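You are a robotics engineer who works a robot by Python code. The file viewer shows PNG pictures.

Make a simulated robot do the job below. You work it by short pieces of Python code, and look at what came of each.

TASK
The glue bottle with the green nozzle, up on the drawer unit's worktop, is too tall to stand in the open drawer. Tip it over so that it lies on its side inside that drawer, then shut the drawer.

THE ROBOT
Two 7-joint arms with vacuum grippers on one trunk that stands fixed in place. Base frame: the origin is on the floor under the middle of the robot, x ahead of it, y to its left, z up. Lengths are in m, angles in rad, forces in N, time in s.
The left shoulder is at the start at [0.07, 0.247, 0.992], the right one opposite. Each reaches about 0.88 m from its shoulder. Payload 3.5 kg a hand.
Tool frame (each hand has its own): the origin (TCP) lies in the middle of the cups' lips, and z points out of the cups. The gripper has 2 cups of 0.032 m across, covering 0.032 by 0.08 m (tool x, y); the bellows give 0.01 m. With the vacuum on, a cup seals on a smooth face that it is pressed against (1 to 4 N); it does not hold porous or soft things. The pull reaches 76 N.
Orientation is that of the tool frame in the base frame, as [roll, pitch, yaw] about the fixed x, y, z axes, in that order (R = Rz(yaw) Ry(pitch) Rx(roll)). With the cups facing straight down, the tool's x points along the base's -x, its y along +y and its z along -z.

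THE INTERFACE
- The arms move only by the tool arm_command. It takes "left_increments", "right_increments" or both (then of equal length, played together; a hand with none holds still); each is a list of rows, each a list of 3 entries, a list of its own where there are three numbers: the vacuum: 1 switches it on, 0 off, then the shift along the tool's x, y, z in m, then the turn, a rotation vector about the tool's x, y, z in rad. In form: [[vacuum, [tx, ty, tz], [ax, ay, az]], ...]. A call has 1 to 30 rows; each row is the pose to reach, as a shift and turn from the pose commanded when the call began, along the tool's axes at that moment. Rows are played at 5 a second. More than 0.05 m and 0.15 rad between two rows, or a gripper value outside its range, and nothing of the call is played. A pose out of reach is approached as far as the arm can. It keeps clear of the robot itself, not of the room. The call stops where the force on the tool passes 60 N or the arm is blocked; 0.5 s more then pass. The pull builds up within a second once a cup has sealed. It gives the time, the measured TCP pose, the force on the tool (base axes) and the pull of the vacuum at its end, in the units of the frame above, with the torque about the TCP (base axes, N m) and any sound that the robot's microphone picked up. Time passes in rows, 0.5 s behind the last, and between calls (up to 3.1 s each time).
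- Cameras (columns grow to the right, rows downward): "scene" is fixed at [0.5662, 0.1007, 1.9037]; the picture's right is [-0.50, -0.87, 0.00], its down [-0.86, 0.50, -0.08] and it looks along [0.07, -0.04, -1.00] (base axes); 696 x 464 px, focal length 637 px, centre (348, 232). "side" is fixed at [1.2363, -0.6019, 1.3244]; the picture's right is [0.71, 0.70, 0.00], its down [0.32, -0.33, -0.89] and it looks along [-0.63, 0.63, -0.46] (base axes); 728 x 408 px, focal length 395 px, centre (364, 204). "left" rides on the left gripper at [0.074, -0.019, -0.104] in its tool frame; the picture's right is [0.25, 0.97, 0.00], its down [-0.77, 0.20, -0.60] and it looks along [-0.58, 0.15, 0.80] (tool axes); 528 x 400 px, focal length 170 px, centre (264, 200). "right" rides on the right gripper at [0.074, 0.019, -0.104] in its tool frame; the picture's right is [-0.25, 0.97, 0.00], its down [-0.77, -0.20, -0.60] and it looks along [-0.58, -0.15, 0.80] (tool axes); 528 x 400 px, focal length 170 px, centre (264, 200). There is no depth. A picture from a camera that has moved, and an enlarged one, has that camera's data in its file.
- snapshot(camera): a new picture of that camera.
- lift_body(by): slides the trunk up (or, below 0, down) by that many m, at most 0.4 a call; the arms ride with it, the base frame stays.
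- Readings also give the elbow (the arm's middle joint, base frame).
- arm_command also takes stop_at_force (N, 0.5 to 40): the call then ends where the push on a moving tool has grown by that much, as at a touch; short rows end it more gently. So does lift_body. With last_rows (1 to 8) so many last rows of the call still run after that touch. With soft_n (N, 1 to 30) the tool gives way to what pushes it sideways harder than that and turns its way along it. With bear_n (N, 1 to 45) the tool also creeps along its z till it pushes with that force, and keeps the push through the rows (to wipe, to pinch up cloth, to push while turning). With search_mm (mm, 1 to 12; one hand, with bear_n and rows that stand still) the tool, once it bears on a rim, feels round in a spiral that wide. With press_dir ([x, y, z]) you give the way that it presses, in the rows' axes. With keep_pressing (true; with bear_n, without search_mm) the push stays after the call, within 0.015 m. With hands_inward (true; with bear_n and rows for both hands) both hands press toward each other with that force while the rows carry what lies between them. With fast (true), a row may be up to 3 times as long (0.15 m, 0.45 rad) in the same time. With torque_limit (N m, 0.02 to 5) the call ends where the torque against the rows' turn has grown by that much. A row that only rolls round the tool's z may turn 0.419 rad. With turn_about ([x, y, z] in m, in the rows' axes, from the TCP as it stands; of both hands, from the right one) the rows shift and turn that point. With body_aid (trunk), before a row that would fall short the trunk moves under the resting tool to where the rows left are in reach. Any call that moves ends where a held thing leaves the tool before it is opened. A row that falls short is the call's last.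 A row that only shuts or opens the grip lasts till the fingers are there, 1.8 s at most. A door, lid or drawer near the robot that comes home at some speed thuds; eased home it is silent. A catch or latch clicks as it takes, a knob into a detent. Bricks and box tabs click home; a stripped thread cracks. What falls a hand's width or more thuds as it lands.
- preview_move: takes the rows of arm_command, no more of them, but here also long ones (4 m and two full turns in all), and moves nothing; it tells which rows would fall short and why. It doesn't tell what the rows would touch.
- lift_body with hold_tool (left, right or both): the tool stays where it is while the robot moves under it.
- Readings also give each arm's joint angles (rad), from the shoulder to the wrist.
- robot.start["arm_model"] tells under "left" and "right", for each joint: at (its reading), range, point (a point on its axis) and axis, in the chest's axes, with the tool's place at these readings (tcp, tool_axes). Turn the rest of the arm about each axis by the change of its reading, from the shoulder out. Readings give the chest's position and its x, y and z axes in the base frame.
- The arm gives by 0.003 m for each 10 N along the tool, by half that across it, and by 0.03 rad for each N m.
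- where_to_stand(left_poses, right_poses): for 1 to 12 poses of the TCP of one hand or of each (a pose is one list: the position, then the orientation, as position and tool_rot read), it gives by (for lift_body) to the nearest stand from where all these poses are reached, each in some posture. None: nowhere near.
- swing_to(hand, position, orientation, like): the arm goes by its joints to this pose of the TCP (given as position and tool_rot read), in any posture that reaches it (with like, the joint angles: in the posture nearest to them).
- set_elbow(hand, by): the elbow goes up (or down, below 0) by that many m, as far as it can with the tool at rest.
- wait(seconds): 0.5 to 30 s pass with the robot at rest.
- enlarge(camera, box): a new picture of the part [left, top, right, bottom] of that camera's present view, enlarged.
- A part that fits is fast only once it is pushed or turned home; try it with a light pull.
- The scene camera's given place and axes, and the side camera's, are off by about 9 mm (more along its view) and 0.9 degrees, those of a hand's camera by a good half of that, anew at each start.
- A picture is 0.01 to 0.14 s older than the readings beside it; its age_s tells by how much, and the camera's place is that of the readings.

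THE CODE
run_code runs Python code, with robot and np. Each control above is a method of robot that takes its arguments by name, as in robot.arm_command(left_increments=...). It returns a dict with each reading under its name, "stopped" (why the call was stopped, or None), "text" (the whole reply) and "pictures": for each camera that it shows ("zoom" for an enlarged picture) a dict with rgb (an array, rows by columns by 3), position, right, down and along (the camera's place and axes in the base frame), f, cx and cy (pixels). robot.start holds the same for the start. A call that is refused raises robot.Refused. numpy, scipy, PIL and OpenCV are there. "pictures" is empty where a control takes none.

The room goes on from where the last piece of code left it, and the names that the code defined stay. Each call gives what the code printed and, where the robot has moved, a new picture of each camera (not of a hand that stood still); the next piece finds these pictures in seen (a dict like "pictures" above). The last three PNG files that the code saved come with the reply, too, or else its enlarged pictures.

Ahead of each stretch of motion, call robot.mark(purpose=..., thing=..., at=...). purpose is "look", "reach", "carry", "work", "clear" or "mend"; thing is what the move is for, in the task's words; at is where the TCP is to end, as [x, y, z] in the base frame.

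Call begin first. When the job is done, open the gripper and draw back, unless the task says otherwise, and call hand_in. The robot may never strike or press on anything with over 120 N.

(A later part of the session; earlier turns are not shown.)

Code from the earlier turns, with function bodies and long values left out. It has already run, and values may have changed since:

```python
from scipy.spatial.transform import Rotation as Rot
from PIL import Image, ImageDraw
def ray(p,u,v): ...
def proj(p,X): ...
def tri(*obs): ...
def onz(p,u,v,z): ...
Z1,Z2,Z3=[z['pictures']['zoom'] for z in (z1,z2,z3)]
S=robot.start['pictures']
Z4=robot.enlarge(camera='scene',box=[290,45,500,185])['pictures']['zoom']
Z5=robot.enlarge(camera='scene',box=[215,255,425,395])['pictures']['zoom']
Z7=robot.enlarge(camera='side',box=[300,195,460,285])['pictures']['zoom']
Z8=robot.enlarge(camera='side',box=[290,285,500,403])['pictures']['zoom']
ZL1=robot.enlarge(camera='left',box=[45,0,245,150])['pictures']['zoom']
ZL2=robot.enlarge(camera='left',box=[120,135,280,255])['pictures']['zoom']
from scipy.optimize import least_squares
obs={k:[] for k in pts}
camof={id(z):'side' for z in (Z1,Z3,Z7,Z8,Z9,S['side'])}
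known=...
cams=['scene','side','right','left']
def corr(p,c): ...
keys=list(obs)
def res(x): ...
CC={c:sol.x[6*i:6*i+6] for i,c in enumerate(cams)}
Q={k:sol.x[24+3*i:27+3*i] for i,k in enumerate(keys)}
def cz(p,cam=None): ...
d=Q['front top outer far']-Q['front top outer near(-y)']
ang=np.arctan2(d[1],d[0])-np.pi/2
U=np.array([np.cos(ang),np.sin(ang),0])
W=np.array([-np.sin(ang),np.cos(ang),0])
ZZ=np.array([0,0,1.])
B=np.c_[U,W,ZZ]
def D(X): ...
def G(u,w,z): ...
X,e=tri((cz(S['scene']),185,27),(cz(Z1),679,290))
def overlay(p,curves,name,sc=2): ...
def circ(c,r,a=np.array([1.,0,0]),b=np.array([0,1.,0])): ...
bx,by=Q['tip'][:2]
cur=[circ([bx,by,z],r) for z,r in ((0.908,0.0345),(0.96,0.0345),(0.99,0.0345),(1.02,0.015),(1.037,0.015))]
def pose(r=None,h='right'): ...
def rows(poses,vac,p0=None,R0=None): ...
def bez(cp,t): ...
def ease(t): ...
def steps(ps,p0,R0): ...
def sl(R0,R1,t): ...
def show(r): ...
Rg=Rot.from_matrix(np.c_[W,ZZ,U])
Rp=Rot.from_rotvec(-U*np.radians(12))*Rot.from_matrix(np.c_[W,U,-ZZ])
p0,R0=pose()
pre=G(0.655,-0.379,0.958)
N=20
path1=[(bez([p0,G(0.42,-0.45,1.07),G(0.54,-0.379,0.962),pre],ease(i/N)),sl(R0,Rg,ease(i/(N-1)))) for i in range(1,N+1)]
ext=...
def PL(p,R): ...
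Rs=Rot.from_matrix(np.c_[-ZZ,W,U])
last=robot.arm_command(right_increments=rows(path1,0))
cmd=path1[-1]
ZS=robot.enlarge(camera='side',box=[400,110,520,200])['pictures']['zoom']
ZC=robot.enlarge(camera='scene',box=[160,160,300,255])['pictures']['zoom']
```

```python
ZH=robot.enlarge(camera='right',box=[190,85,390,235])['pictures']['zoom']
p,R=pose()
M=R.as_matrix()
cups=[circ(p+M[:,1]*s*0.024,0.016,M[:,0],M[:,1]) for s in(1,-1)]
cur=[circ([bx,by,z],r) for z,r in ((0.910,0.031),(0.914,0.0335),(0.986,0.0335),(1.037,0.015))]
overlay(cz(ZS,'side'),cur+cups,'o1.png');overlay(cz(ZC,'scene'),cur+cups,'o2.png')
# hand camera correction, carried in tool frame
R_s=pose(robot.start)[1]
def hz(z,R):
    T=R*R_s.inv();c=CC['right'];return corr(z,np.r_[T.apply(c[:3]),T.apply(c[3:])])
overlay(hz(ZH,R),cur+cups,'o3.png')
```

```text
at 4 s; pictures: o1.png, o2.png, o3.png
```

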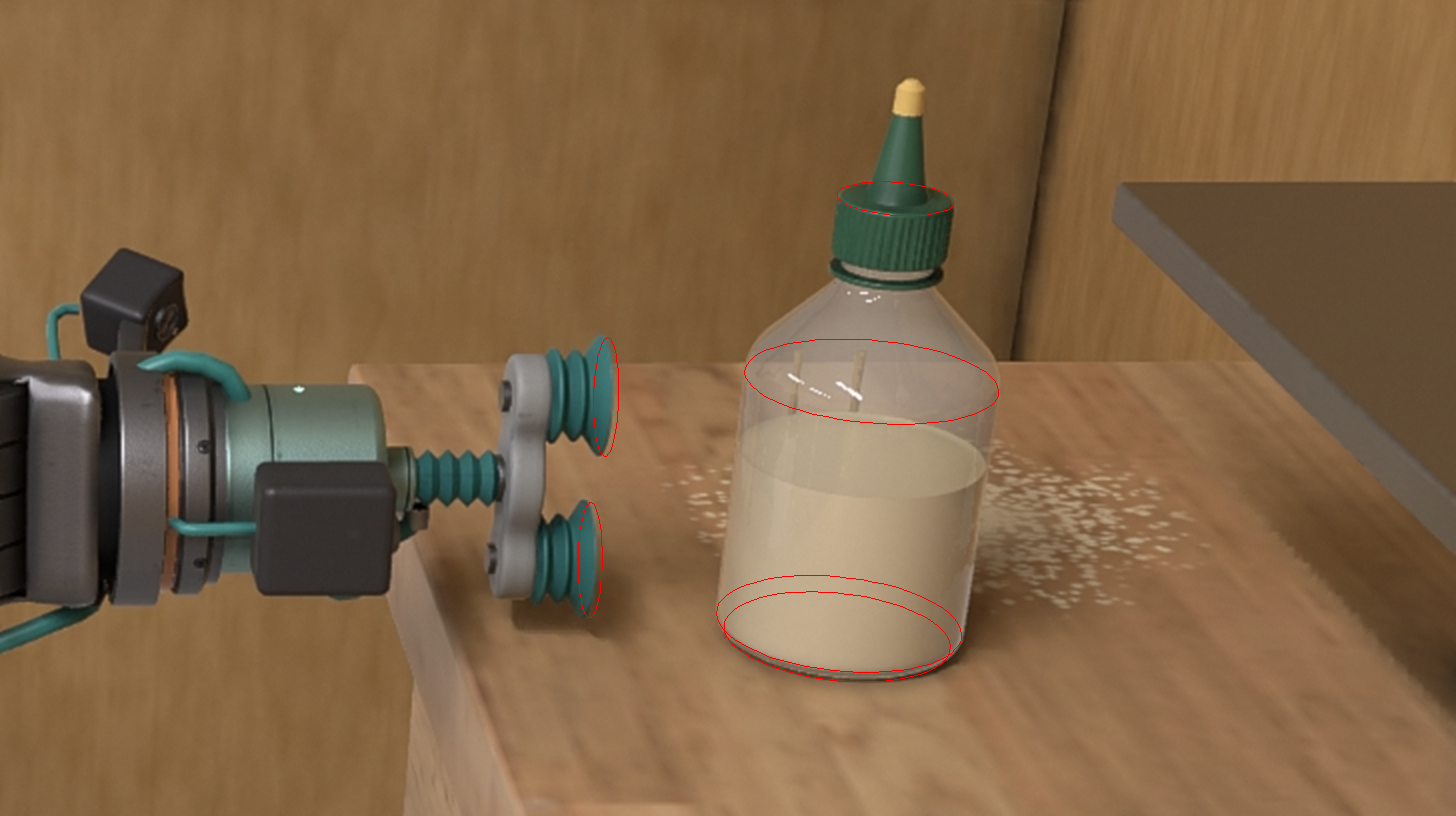

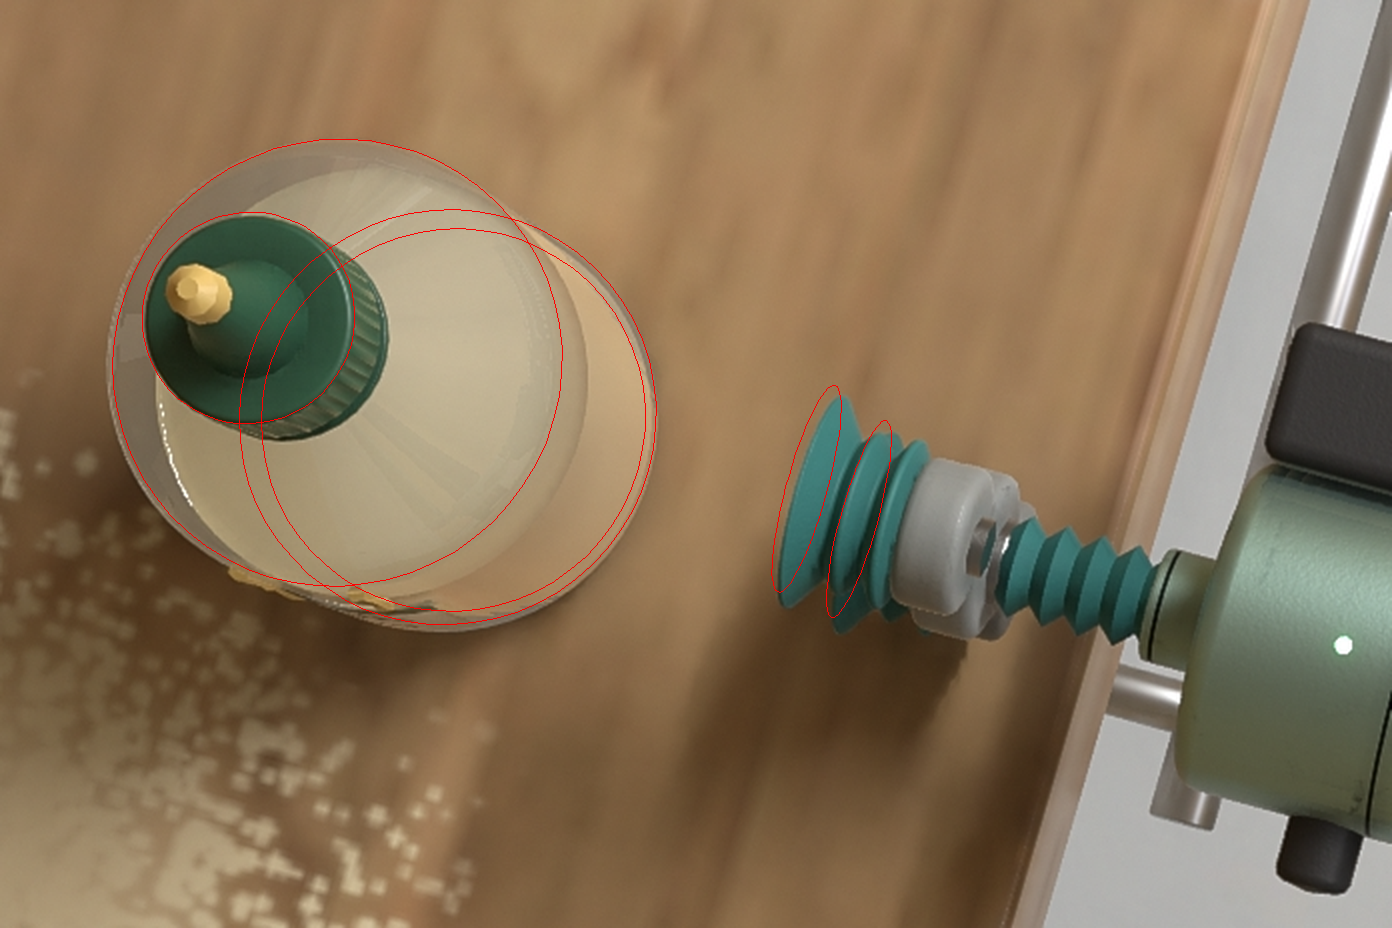

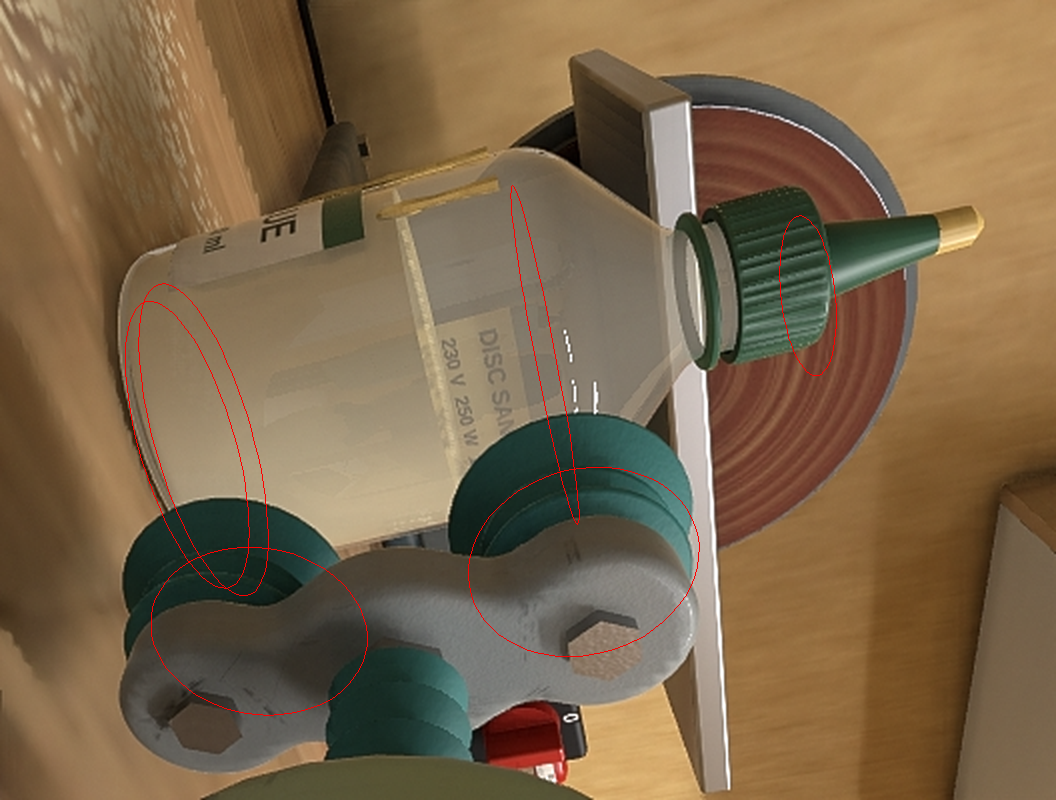

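```python
p1,R1=pose();M1=R1.as_matrix();T1=R1*R_s.inv()
camof[id(ZS)]='side';camof[id(ZC)]='scene';camof[id(ZH)]='right'
RH=seen['right'];camof[id(RH)]='right'
def cc(p,C):
    c=C[camof[id(p)]]
    if id(p) in (id(ZH),id(RH)): c=np.r_[T1.apply(c[:3]),T1.apply(c[3:])]
    return corr(p,c)
obs2={k:list(v) for k,v in obs.items()}
obs2['tip']+=[(ZH,492,111.5),(ZC,94,144.5),(ZS,455,39.5)]
obs2['sander']=[(ZH,345.5,50.5),(ZS,561,92),(Z2,7,206)]
Q['sander']=G(0.7927,-0.3568,1.0327)
keys2=list(obs2)
lip=[(1,[(449,530),(470,468),(520,428),(585,412),(650,432),(685,470),(692,505)]),(-1,[(123,585),(140,540),(185,508),(235,497),(290,513),(325,542)])]
known2=known+[(ZC,421,198,p1+M1[:,1]*.024-M1[:,0]*.016),(ZC,393,304,p1+M1[:,1]*.024+M1[:,0]*.016),(ZS,301,167.5,p1+M1[:,1]*(.024+.0147)+M1[:,0]*.0063),(ZS,293,308,p1-M1[:,1]*(.024+.0147)-M1[:,0]*.0063)]
def res2(x):
    C={c:x[6*i:6*i+6] for i,c in enumerate(cams)};r=[]
    X={k:x[24+3*i:27+3*i] for i,k in enumerate(keys2)}
    for k in keys2:
        for p,u,v in obs2[k]:
            r+=list((proj(cc(p,C),X[k])-[u,v])/max(1.2,p['f']*0.0009)/(2 if k=='sander' else 1))
    for p,u,v,Y in known2:
        r+=list((proj(cc(p,C),Y)-[u,v])/max(1.2,p['f']*0.001))
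    h=cc(ZH,C)
    for s,L in lip:
        for u,v in L:
            o,d=ray(h,u/2,v/2);Y=o+d*((p1-o)@M1[:,2])/(d@M1[:,2])
            r.append((np.linalg.norm(Y-p1-s*.024*M1[:,1])-.016)/0.0007)
    for c in cams:
        s=1 if c in('scene','side') else .55
        r+=list(C[c][:3]/(0.008*s))+list(C[c][3:]/(0.012*s))
    for a,b in (('front top outer near(-y)','front top outer far'),('front top inner near','front top inner far'),('upper handle near','upper handle far'),('handle near','handle far')):
        r.append((X[a][2]-X[b][2])/0.001)
    return np.array(r)
sol=least_squares(res2,np.r_[np.concatenate([CC[c] for c in cams]),np.concatenate([Q[k] for k in keys2])])
print(sol.cost)
CC={c:sol.x[6*i:6*i+6] for i,c in enumerate(cams)}
for c in cams: print(c,CC[c])
Q={k:sol.x[24+3*i:27+3*i] for i,k in enumerate(keys2)}
for k in keys2: print(k,D(Q[k]))
bx,by=Q['tip'][:2]
cur=[circ([bx,by,z],r) for z,r in ((0.910,0.031),(0.914,0.0338),(0.986,0.0338),(1.037,0.015))]
overlay(cz(ZS,'side'),cur+cups,'o1.png');overlay(cz(ZC,'scene'),cur+cups,'o2.png');overlay(hz(ZH,R1),cur+cups,'o3.png')
```

```text
15.618623825414609
scene [0.0018 0.0045 0.004  0.0062 0.0014 0.01  ]
side [ 0.0026 -0.0002  0.0022 -0.0058 -0.0038  0.0006]
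right [ 0.0076 -0.002   0.001  -0.0055  0.0091 -0.0022]
left [ 0.0028 -0.0025 -0.0016 -0.0011 -0.0045 -0.001 ]
front top outer near(-y) [ 0.3494 -0.7485  0.723 ]
front top inner near [ 0.3663 -0.7487  0.7223]
front top outer far [ 0.3494 -0.1536  0.7227]
front top inner far [ 0.3662 -0.1527  0.7221]
upper handle near [ 0.6107 -0.5511  0.7977]
upper handle far [ 0.6114 -0.3521  0.7973]
handle near [ 0.311  -0.5509  0.6527]
handle far [ 0.3108 -0.3509  0.6523]
screw tip [ 0.4589 -0.4707  0.6232]
screw hole [ 0.495  -0.285   0.6481]
floor corner far [ 0.38   -0.1964  0.6156]
worktop corner [ 0.621  -0.1528  0.9082]
tip [ 0.7276 -0.38    1.0696]
sander [ 0.7952 -0.3588  1.0346]
at 4 s; pictures: o1.png, o2.png, o3.png
```

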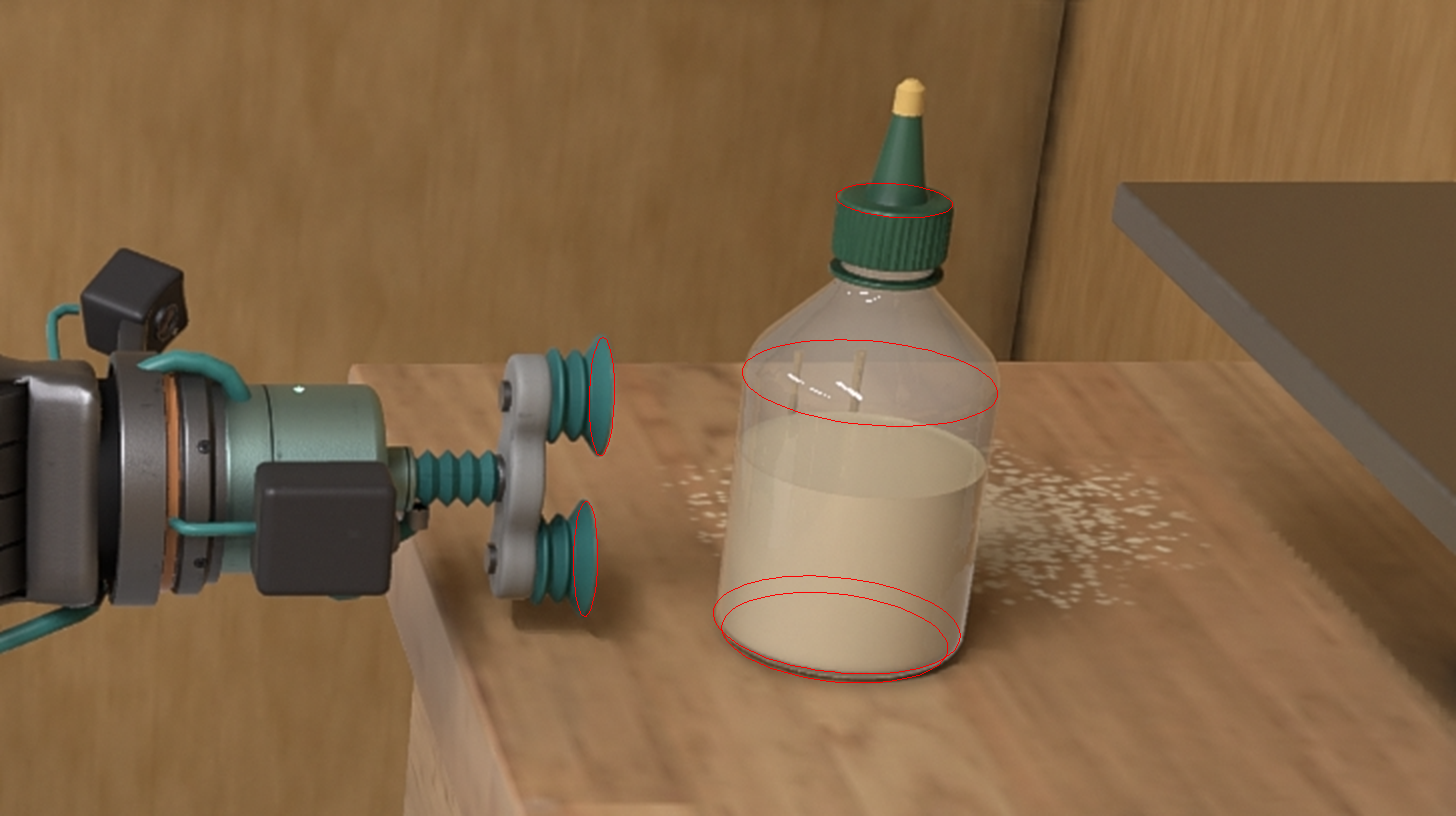

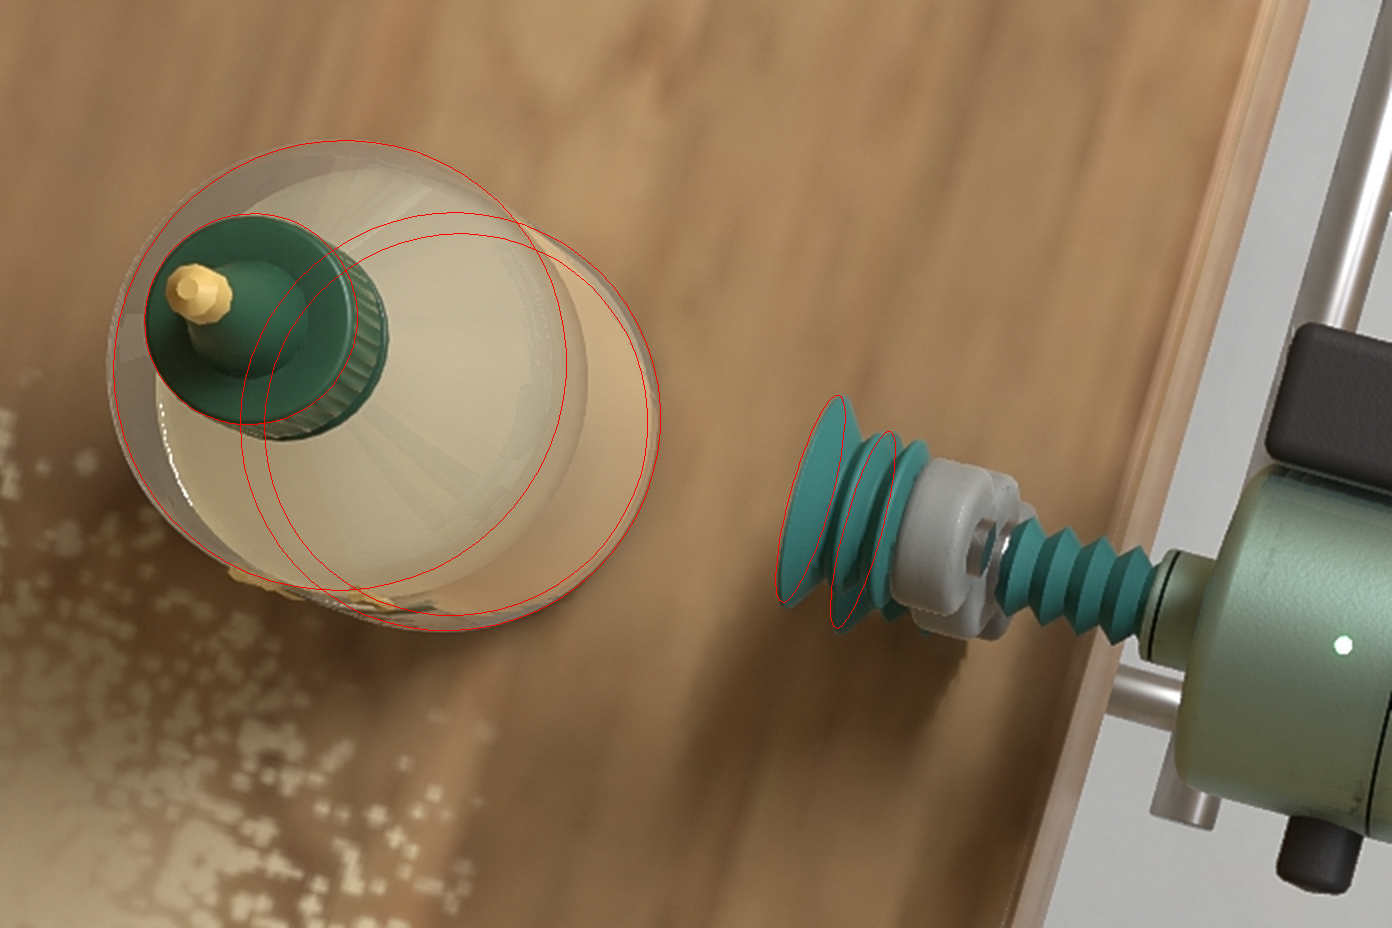

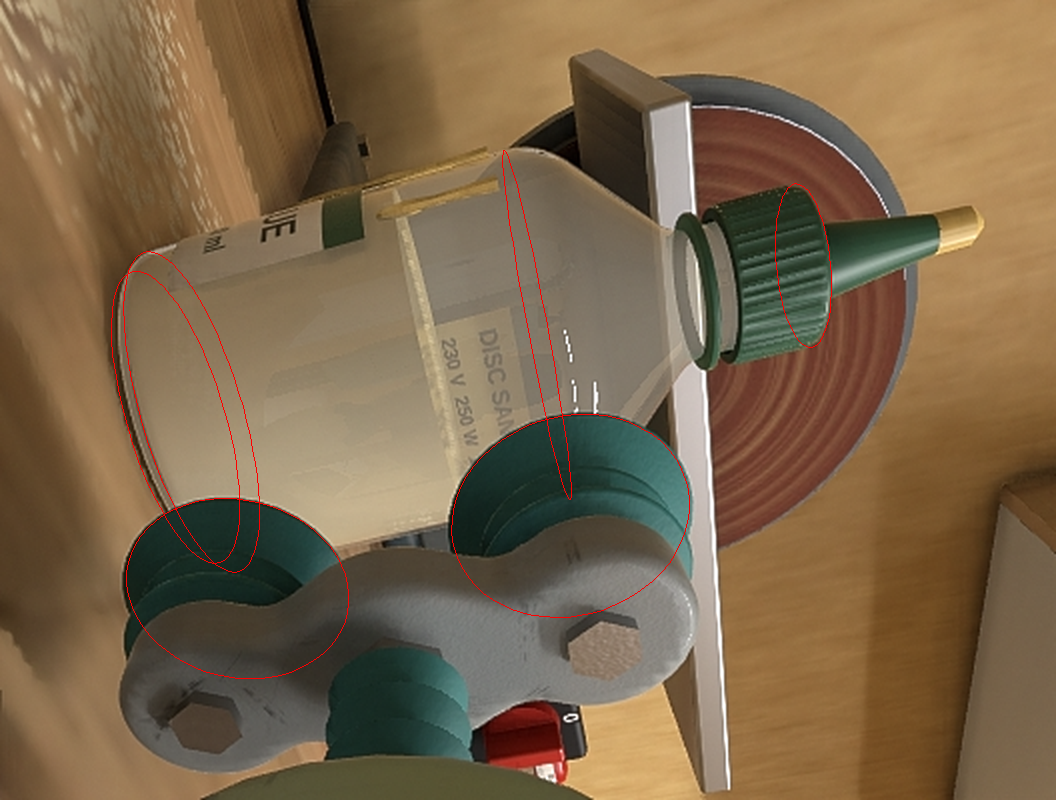

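```python
us=[0.661,0.670,0.679,0.686,0.690,0.6925,0.6945,0.696,0.6975,0.699,0.700,0.700,0.700]
zs=[0.957,0.9555,0.9545]+[0.9542]*10
path=[(G(u,-0.3795,z),Rg) for u,z in zip(us,zs)]
robot.mark(purpose='reach',thing='glue bottle with the green nozzle',at=path[-1][0].tolist())
last=robot.arm_command(right_increments=rows(path,[0,0]+[1]*11,*cmd));show(last);cmd=path[-1]
print(last['text'])
ZS2=robot.enlarge(camera='side',box=[400,110,520,200])['pictures']['zoom']
ZC2=robot.enlarge(camera='scene',box=[160,160,300,255])['pictures']['zoom']
```

```text
stopped None t 7.0 uwz [ 0.701  -0.3797  0.9533] F [-0.8492 -0.2809  0.8   ] M [0.0071 0.0071 0.    ] pull 0.0
axes(uwz cols) [[0.003, 1.0, -0.001], [0.0, 0.001, 1.0], [1.0, -0.003, -0.0]] q [1.604, -0.152, 1.316, 0.843, -0.127, 0.22, 0.201] elbow [ 0.1821 -0.4134  0.9937] chest [0.0012, 0.0002, 0.9919]
time_s: 7.0
left_position: [0.5153, 0.3573, 1.1934]
left_tool_rot: [3.142, -0.001, 3.141]
left_contact_force: [-0.3, 0.2, 0.1]
left_mean force: [0.11, -0.29, -0.1]
left_moment: [-0.01, 0.01, -0.05]
left_pull: 0.0
left_joint angles: [2.864, 0.105, -0.253, 1.192, -0.323, -1.66, 0.049]
left_elbow: [0.1939, 0.2908, 1.3261]
right_position: [0.7637, 0.2289, 0.9533]
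right_tool_rot: [1.571, 0.001, 2.355]
right_contact_force: [-0.4, -0.8, 0.8]
right_mean force: [-0.71, -0.47, 0.43]
right_moment: [0.0, 0.01, 0.0]
right_pull: 0.0
right_joint angles: [1.604, -0.152, 1.316, 0.843, -0.127, 0.22, 0.201]
right_elbow: [0.4214, -0.1626, 0.9937]
right joints allow a turn about the tool's z of: [4.014, -2.094]
trunk travel left (down, up): [-0.488, 0.352]
chest position: [0.0012, 0.0002, 0.9919]
chest axes: [[1.0, 0.0, -0.0001], [0.0, 1.0, -0.0001], [0.0001, 0.0001, 1.0]]
at 7 s; pictures: scene, right, side, 026_zoom.png, 027_zoom.png
```

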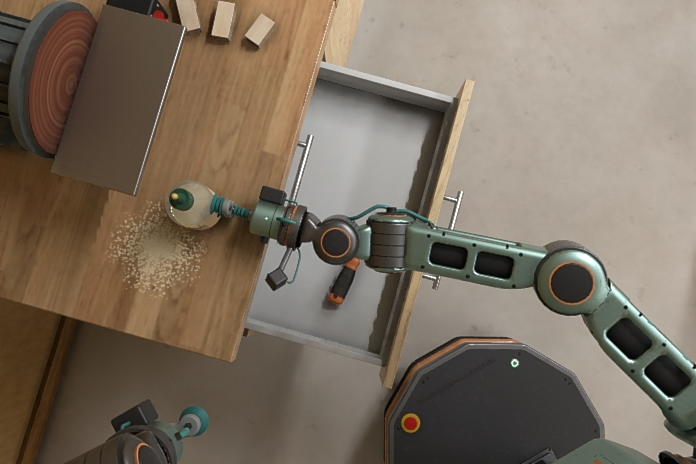

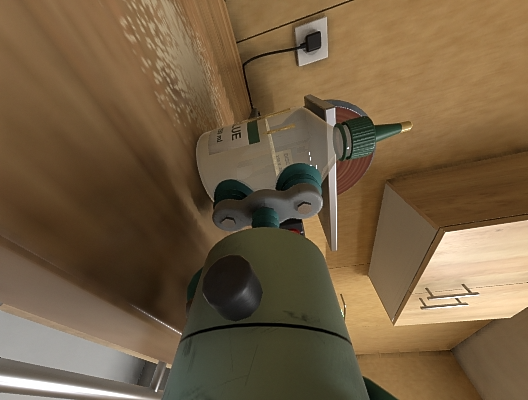

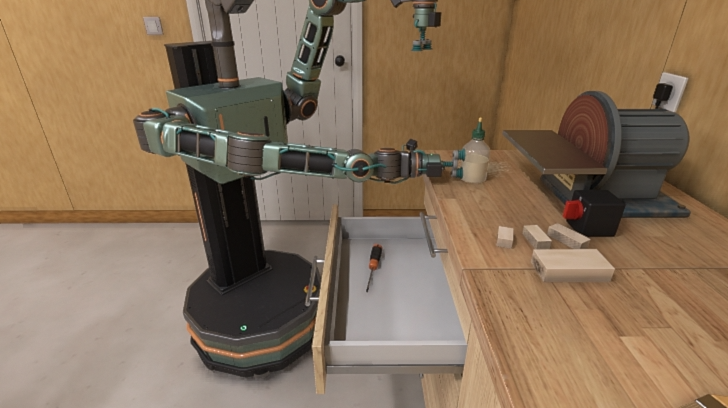

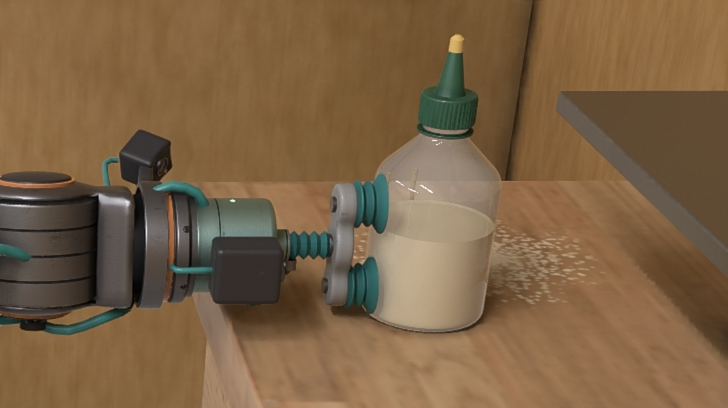

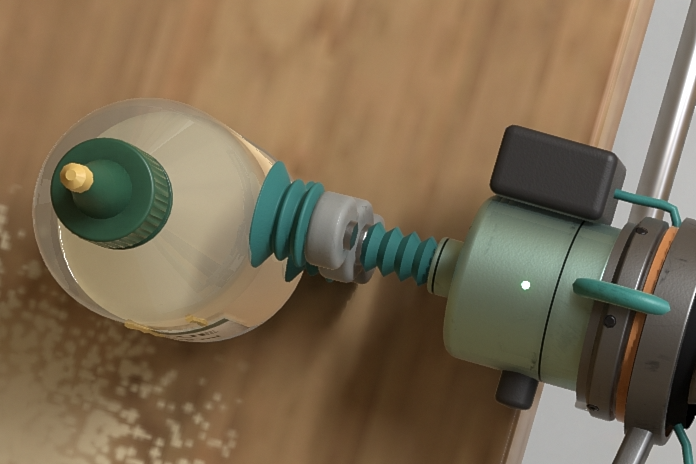

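```python
ZH2=robot.enlarge(camera='right',box=[180,75,420,255])['pictures']['zoom']
p,R=pose();M=R.as_matrix()
X,e=tri((cz(ZS2,'side'),457,34.5),(cz(ZC2,'scene'),71,175.5));print(D(X),e)
bx,by=X[:2]
cups=[circ(p+M[:,1]*s*0.024,0.016,M[:,0],M[:,1]) for s in(1,-1)]
cur=[circ([bx,by,z],r) for z,r in ((0.911,0.031),(0.915,0.0335),(0.986,0.0335),(1.037,0.015))]
overlay(cz(ZS2,'side'),cur+cups,'o1.png');overlay(cz(ZC2,'scene'),cur+cups,'o2.png');overlay(hz(ZH2,R),cur+cups,'o3.png')
s=robot.snapshot(camera='right');print(s['text'])
```

```text
[ 0.7312 -0.37    1.0696] [0.0, 0.0]
taken
at 7 s; pictures: o1.png, o2.png, o3.png
```

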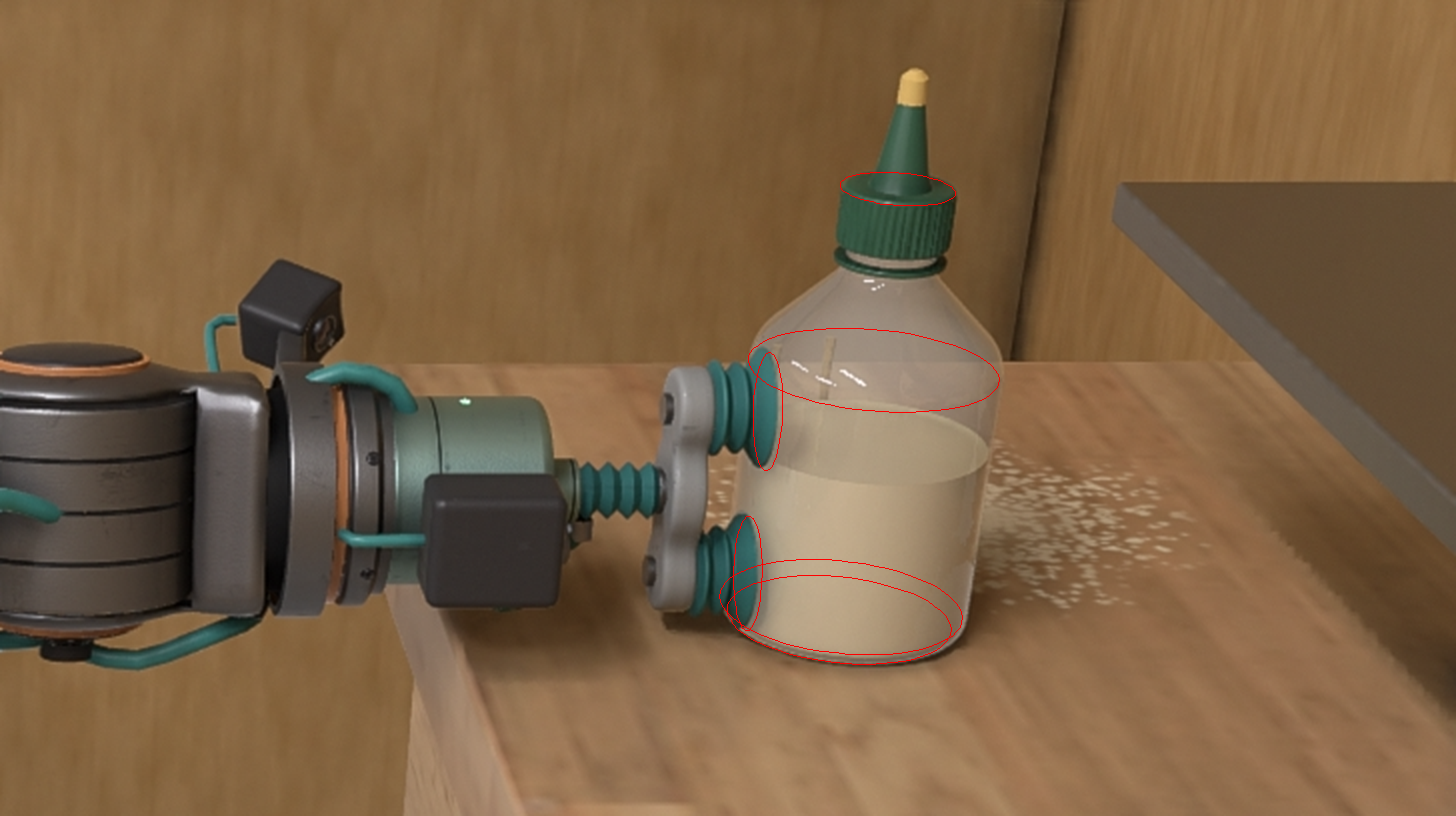

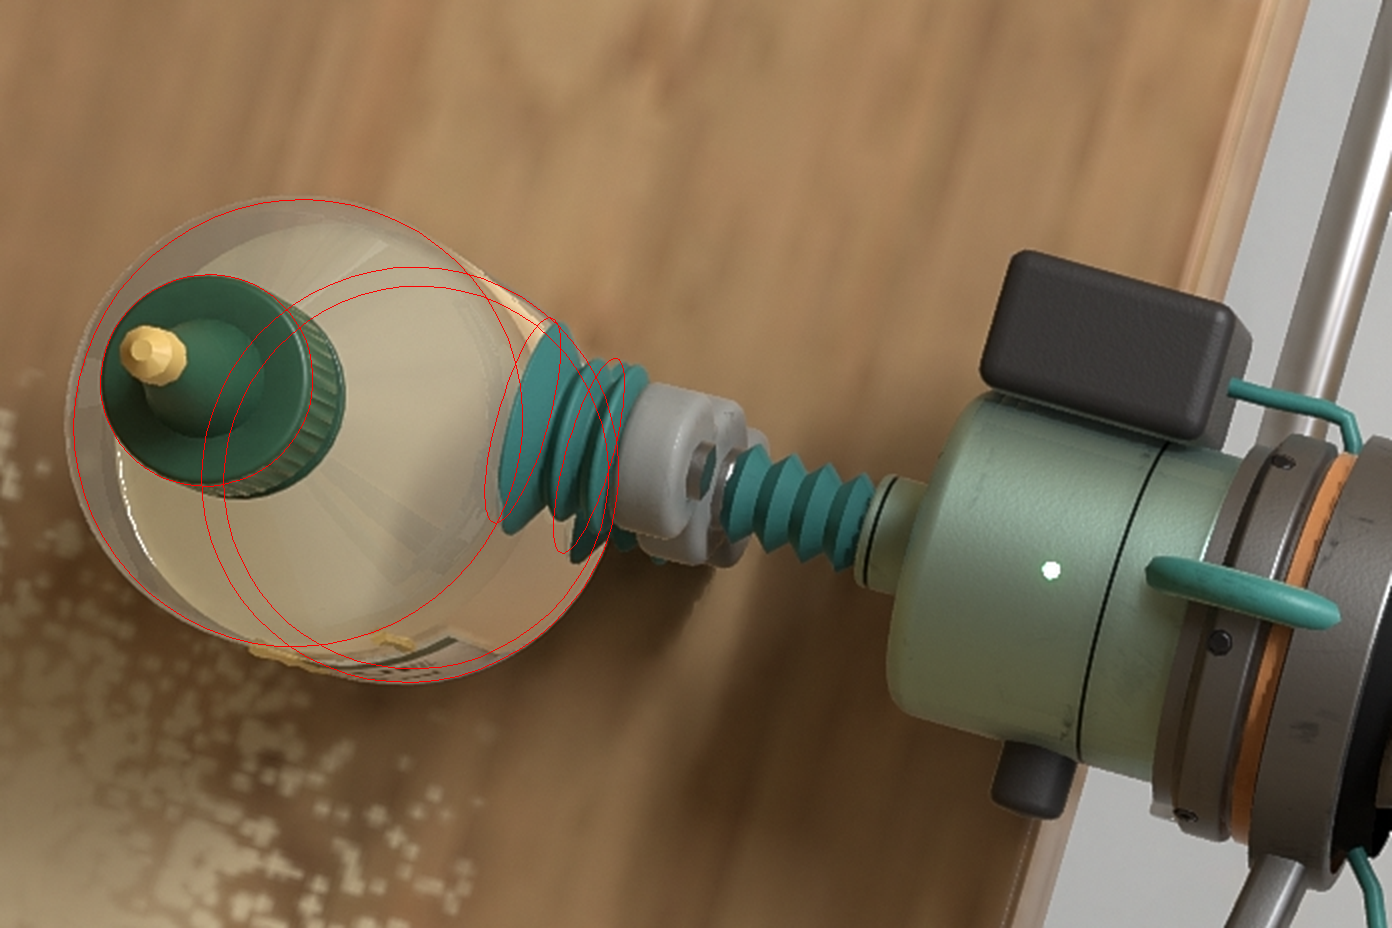

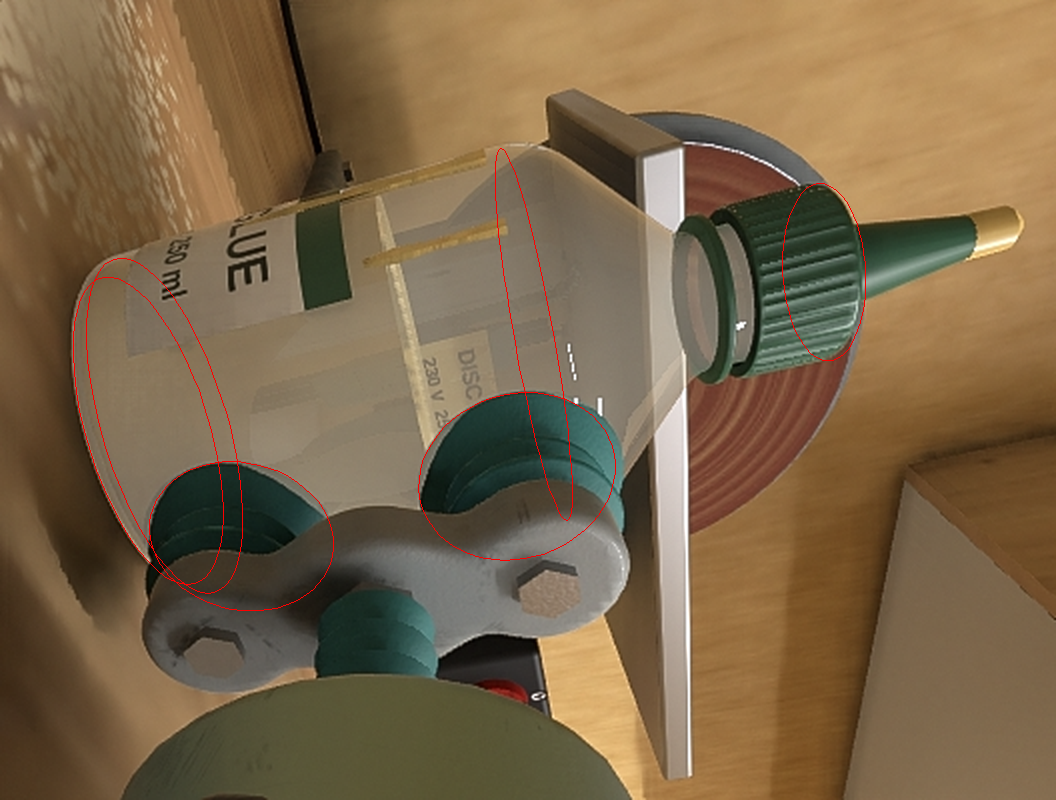

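```python
last=robot.wait(seconds=1.0);show(last);print(last['text'])
```

```text
stopped None t 8.0 uwz [ 0.701  -0.3797  0.9533] F [-0.9903 -0.1392  0.1   ] M [ 0.007  -0.0212 -0.02  ] pull 0.0
axes(uwz cols) [[0.003, 1.0, -0.001], [0.0, 0.001, 1.0], [1.0, -0.003, -0.0]] q [1.604, -0.152, 1.316, 0.843, -0.127, 0.22, 0.201] elbow [ 0.1821 -0.4134  0.9937] chest [0.0012, 0.0002, 0.9919]
time_s: 8.0
left_position: [0.5153, 0.3573, 1.1934]
left_tool_rot: [3.142, -0.001, 3.141]
left_contact_force: [0.8, 0.5, -0.4]
left_mean force: [0.09, 0.1, -0.09]
left_moment: [0.0, -0.03, 0.02]
left_pull: 0.0
left_joint angles: [2.864, 0.105, -0.253, 1.192, -0.323, -1.66, 0.049]
left_elbow: [0.1939, 0.2908, 1.3261]
right_position: [0.7637, 0.2289, 0.9533]
right_tool_rot: [1.571, 0.001, 2.355]
right_contact_force: [-0.6, -0.8, 0.1]
right_mean force: [-0.53, -0.74, 0.54]
right_moment: [0.02, -0.01, -0.02]
right_pull: 0.0
right_joint angles: [1.604, -0.152, 1.316, 0.843, -0.127, 0.22, 0.201]
right_elbow: [0.4214, -0.1626, 0.9937]
trunk travel left (down, up): [-0.488, 0.352]
chest position: [0.0012, 0.0002, 0.9919]
chest axes: [[1.0, 0.0, -0.0001], [0.0, 1.0, -0.0001], [0.0001, 0.0001, 1.0]]
at 8 s; pictures: scene, side
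```

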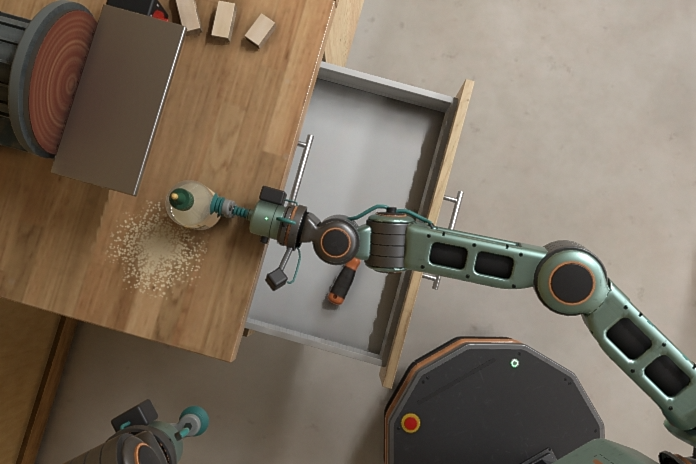

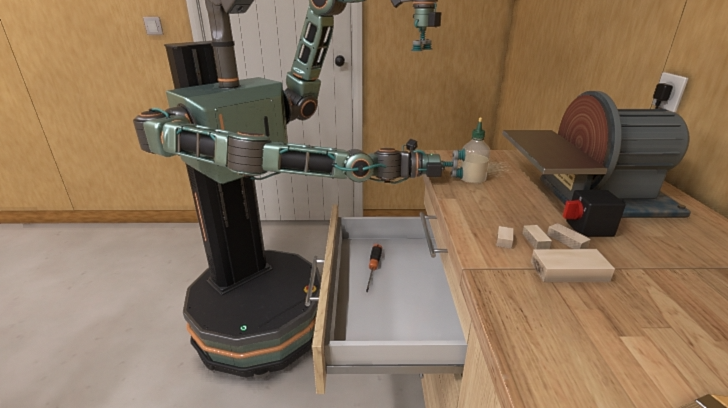

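```python
def cyl(pic,u,v,c,r=0.0337):
    o,d=ray(pic,u,v);o=D(o);d=D(d);a=d[:2]@d[:2];oo=o[:2]-c;b=oo@d[:2];cq=oo@oo-r*r
    t=(-b-np.sqrt(b*b-a*cq))/a;X=o+t*d
    return np.degrees(np.arctan2(X[1]-c[1],X[0]-c[0])),X[2]
for a,b in (((365,237),(351,297)),((325,250),(304,310)),((497,186),(506,226))):
    print(cyl(hz(ZH,R1),a[0]/2,a[1]/2,np.array([0.728,-0.380])),cyl(hz(ZH2,R),b[0]/2,b[1]/2,np.array([0.7312,-0.370])))
za=robot.enlarge(camera='right',box=[205,150,325,240])
zb=robot.enlarge(camera='left',box=[130,150,290,270])
zc=robot.enlarge(camera='scene',box=[0,60,300,360])
```

```text
(np.float64(117.34154218008644), np.float64(0.9591079429891933)) (np.float64(133.72706588967228), np.float64(0.9583460033648544))
(np.float64(118.15519796653646), np.float64(0.9518355471441347)) (np.float64(133.90422499974565), np.float64(0.9509587394966057))
(np.float64(111.0192082027651), np.float64(0.9828087946355255)) (np.float64(125.47081178089523), np.float64(0.982590136224626))
at 8 s; pictures: 033_zoom.png, 034_zoom.png, 035_zoom.png
```

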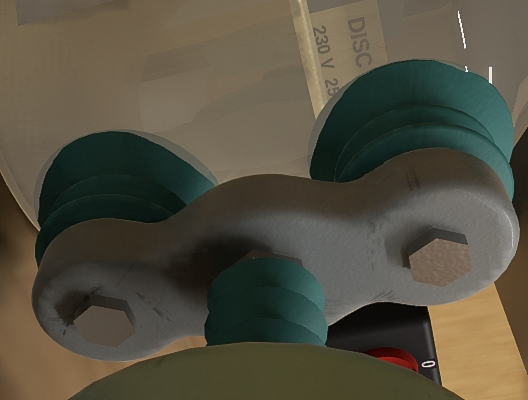

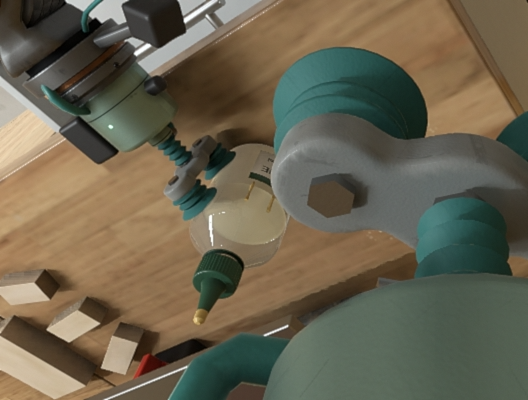

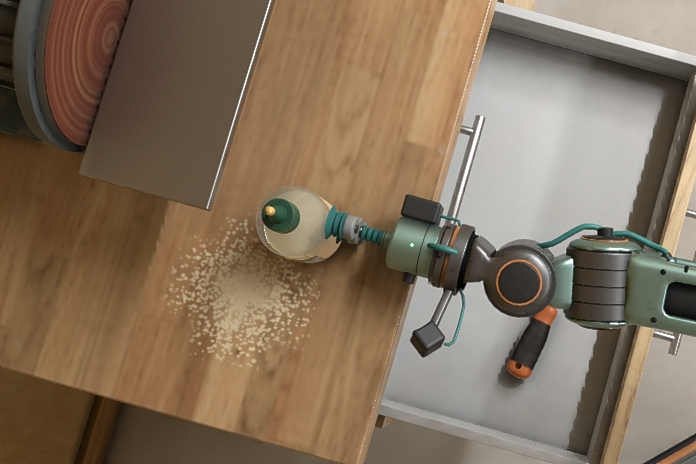

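```python
wp=[(0.696,-0.3790,0.955),(0.6925,-0.376,0.9565),(0.6925,-0.3715,0.9575),(0.6945,-0.3703,0.9575),(0.6965,-0.3703,0.957),(0.6985,-0.3703,0.9562),(0.7003,-0.3703,0.9554),(0.702,-0.3703,0.9547),(0.703,-0.3703,0.9542),(0.703,-0.3703,0.9542),(0.703,-0.3703,0.9542)]
path=[(G(*x),Rg) for x in wp]
robot.mark(purpose='mend',thing='glue bottle with the green nozzle',at=path[-1][0].tolist())
last=robot.arm_command(right_increments=rows(path,1,*cmd));show(last);cmd=path[-1]
print(D(last['right_mean force']),[l for l in last['text'].split('\n') if 'sound' in l])
ZS3=robot.enlarge(camera='side',box=[400,110,520,200])['pictures']['zoom']
ZC3=robot.enlarge(camera='scene',box=[160,160,300,255])['pictures']['zoom']
ZH3=robot.enlarge(camera='right',box=[180,75,420,255])['pictures']['zoom']
```

```text
stopped None t 10.3 uwz [ 0.7028 -0.3719  0.9579] F [-1.6271 -0.3499  5.5   ] M [-0.0077 -0.2616 -0.03  ] pull 75.5
axes(uwz cols) [[0.004, 1.0, 0.0], [-0.011, 0.0, 1.0], [1.0, -0.004, 0.011]] q [1.602, -0.171, 1.314, 0.831, -0.136, 0.23, 0.202] elbow [ 0.1829 -0.4078  0.9958] chest [-0.0007, -0.0005, 0.9923]
[-2.1152 -0.3983  5.38  ] []
at 10 s; pictures: scene, right, side, 037_zoom.png, 038_zoom.png, 039_zoom.png
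```

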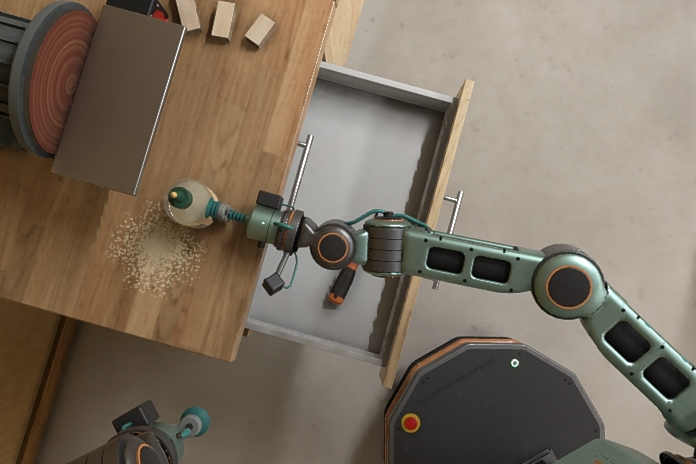

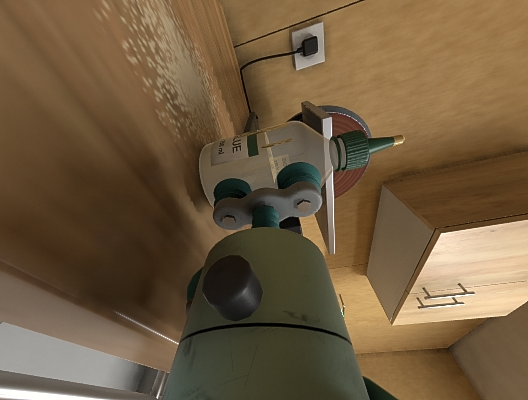

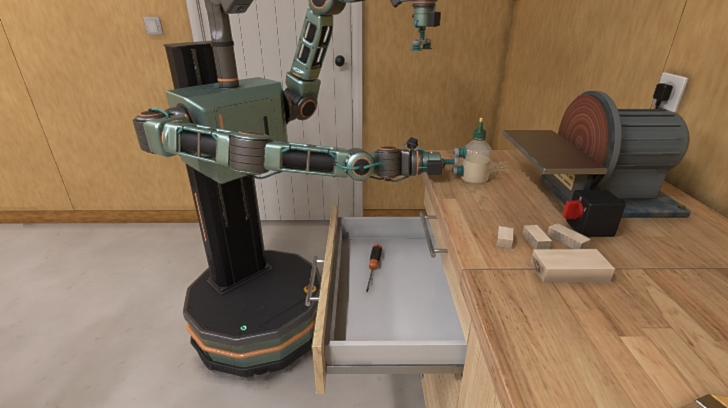

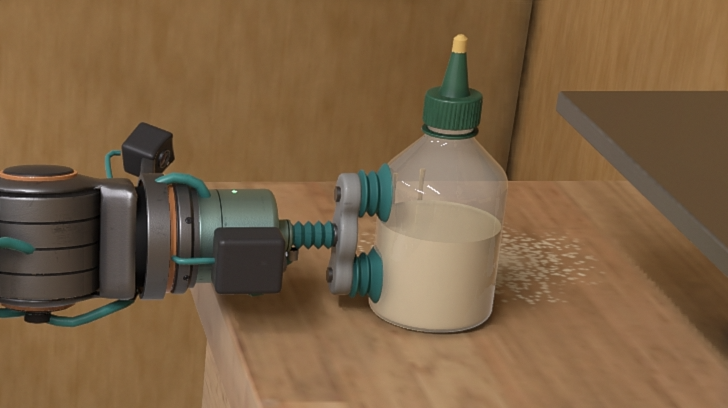

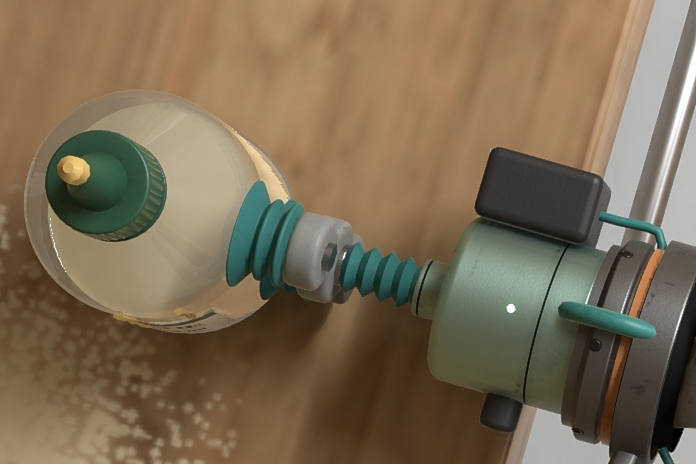

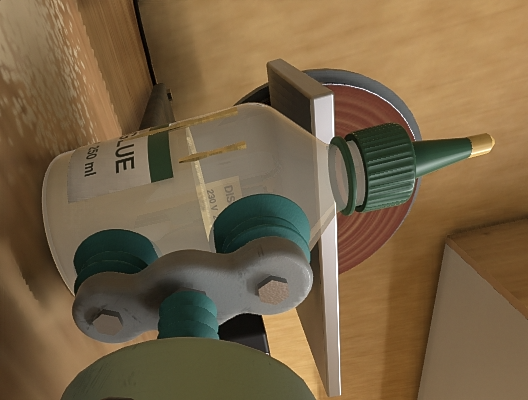

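```python
p,R=pose()
X,e=tri((cz(ZS3,'side'),461,34.5),(cz(ZC3,'scene'),68,168));print('tip in tool',R.inv().apply(X-p),e)
prof=[(-0.047,0.0335),(-0.01,0.0335),(0.03,0.0335),(0.06,0.015),(0.08,0.015),(0.112,0.004)]
bp=np.array([[r*np.cos(t),y,0.032+r*np.sin(t)] for y,r in prof for t in np.linspace(0,6.28,16)])
boxes={'worktop':([0.62,-2,0.87],[1.3,-0.15,0.911]),'cab':([0.645,-2,0.725],[1.3,-.15,0.9]),'uh':([0.604,-0.552,0.79],[0.65,-0.35,0.804]),'front':([0.349,-.75,0.55],[0.38,-.15,0.723]),'sander':([0.795,-.61,1.02],[1,-.358,1.035]),'side':([0.36,-.72,0.6],[0.7,-.705,0.693]),'screw':([0.45,-.472,0.6],[0.512,-.265,0.65])}
def clear(path):
    out={}
    for k,(a,b) in boxes.items():
        ds=[]
        for q,Rq in path:
            Y=(q+Rq.apply(bp))@B
            ds.append(np.linalg.norm(np.maximum(0,np.maximum(np.array(a)-Y,Y-np.array(b))),axis=1).min())
        out[k]=np.round(ds,3)
    return out
N=28
end=G(0.46,-0.56,0.70)
cp=[G(0.703,-0.371,0.958),G(0.70,-0.371,1.06),G(0.54,-0.40,1.06),G(0.44,-0.55,0.96),G(0.46,-0.56,0.82),end]
def e2(t): return 0.75*ease(t)+0.25*t
path2=[(bez(cp,e2(i/N)),sl(Rg,Rp,ease((i-4)/(N-8)))) for i in range(1,N+1)]
print(steps(path2,*cmd))
for k,v in clear(path2).items(): print(k,v if k=='worktop' else v.min())
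print(robot.preview_move(right_increments=rows(path2+[(G(0.46,-0.56,0.672),Rp)],1,*cmd))['text'])
```

```text
tip in tool [0.0003 0.1118 0.031 ] [0.0001, 0.0001]
(np.float64(0.03023377080606828), 0.11823377510188861)
worktop [0.006 0.014 0.023 0.033 0.042 0.049 0.053 0.054 0.051 0.044 0.035 0.034
 0.047 0.051 0.051 0.044 0.027 0.029 0.039 0.061 0.088 0.115 0.139 0.158
 0.173 0.186 0.196 0.203]
cab 0.017
uh 0.029
front 0.032
sander 0.032
side 0.105
screw 0.063
every row is in reach
at 10 s; pictures: scene, side
```

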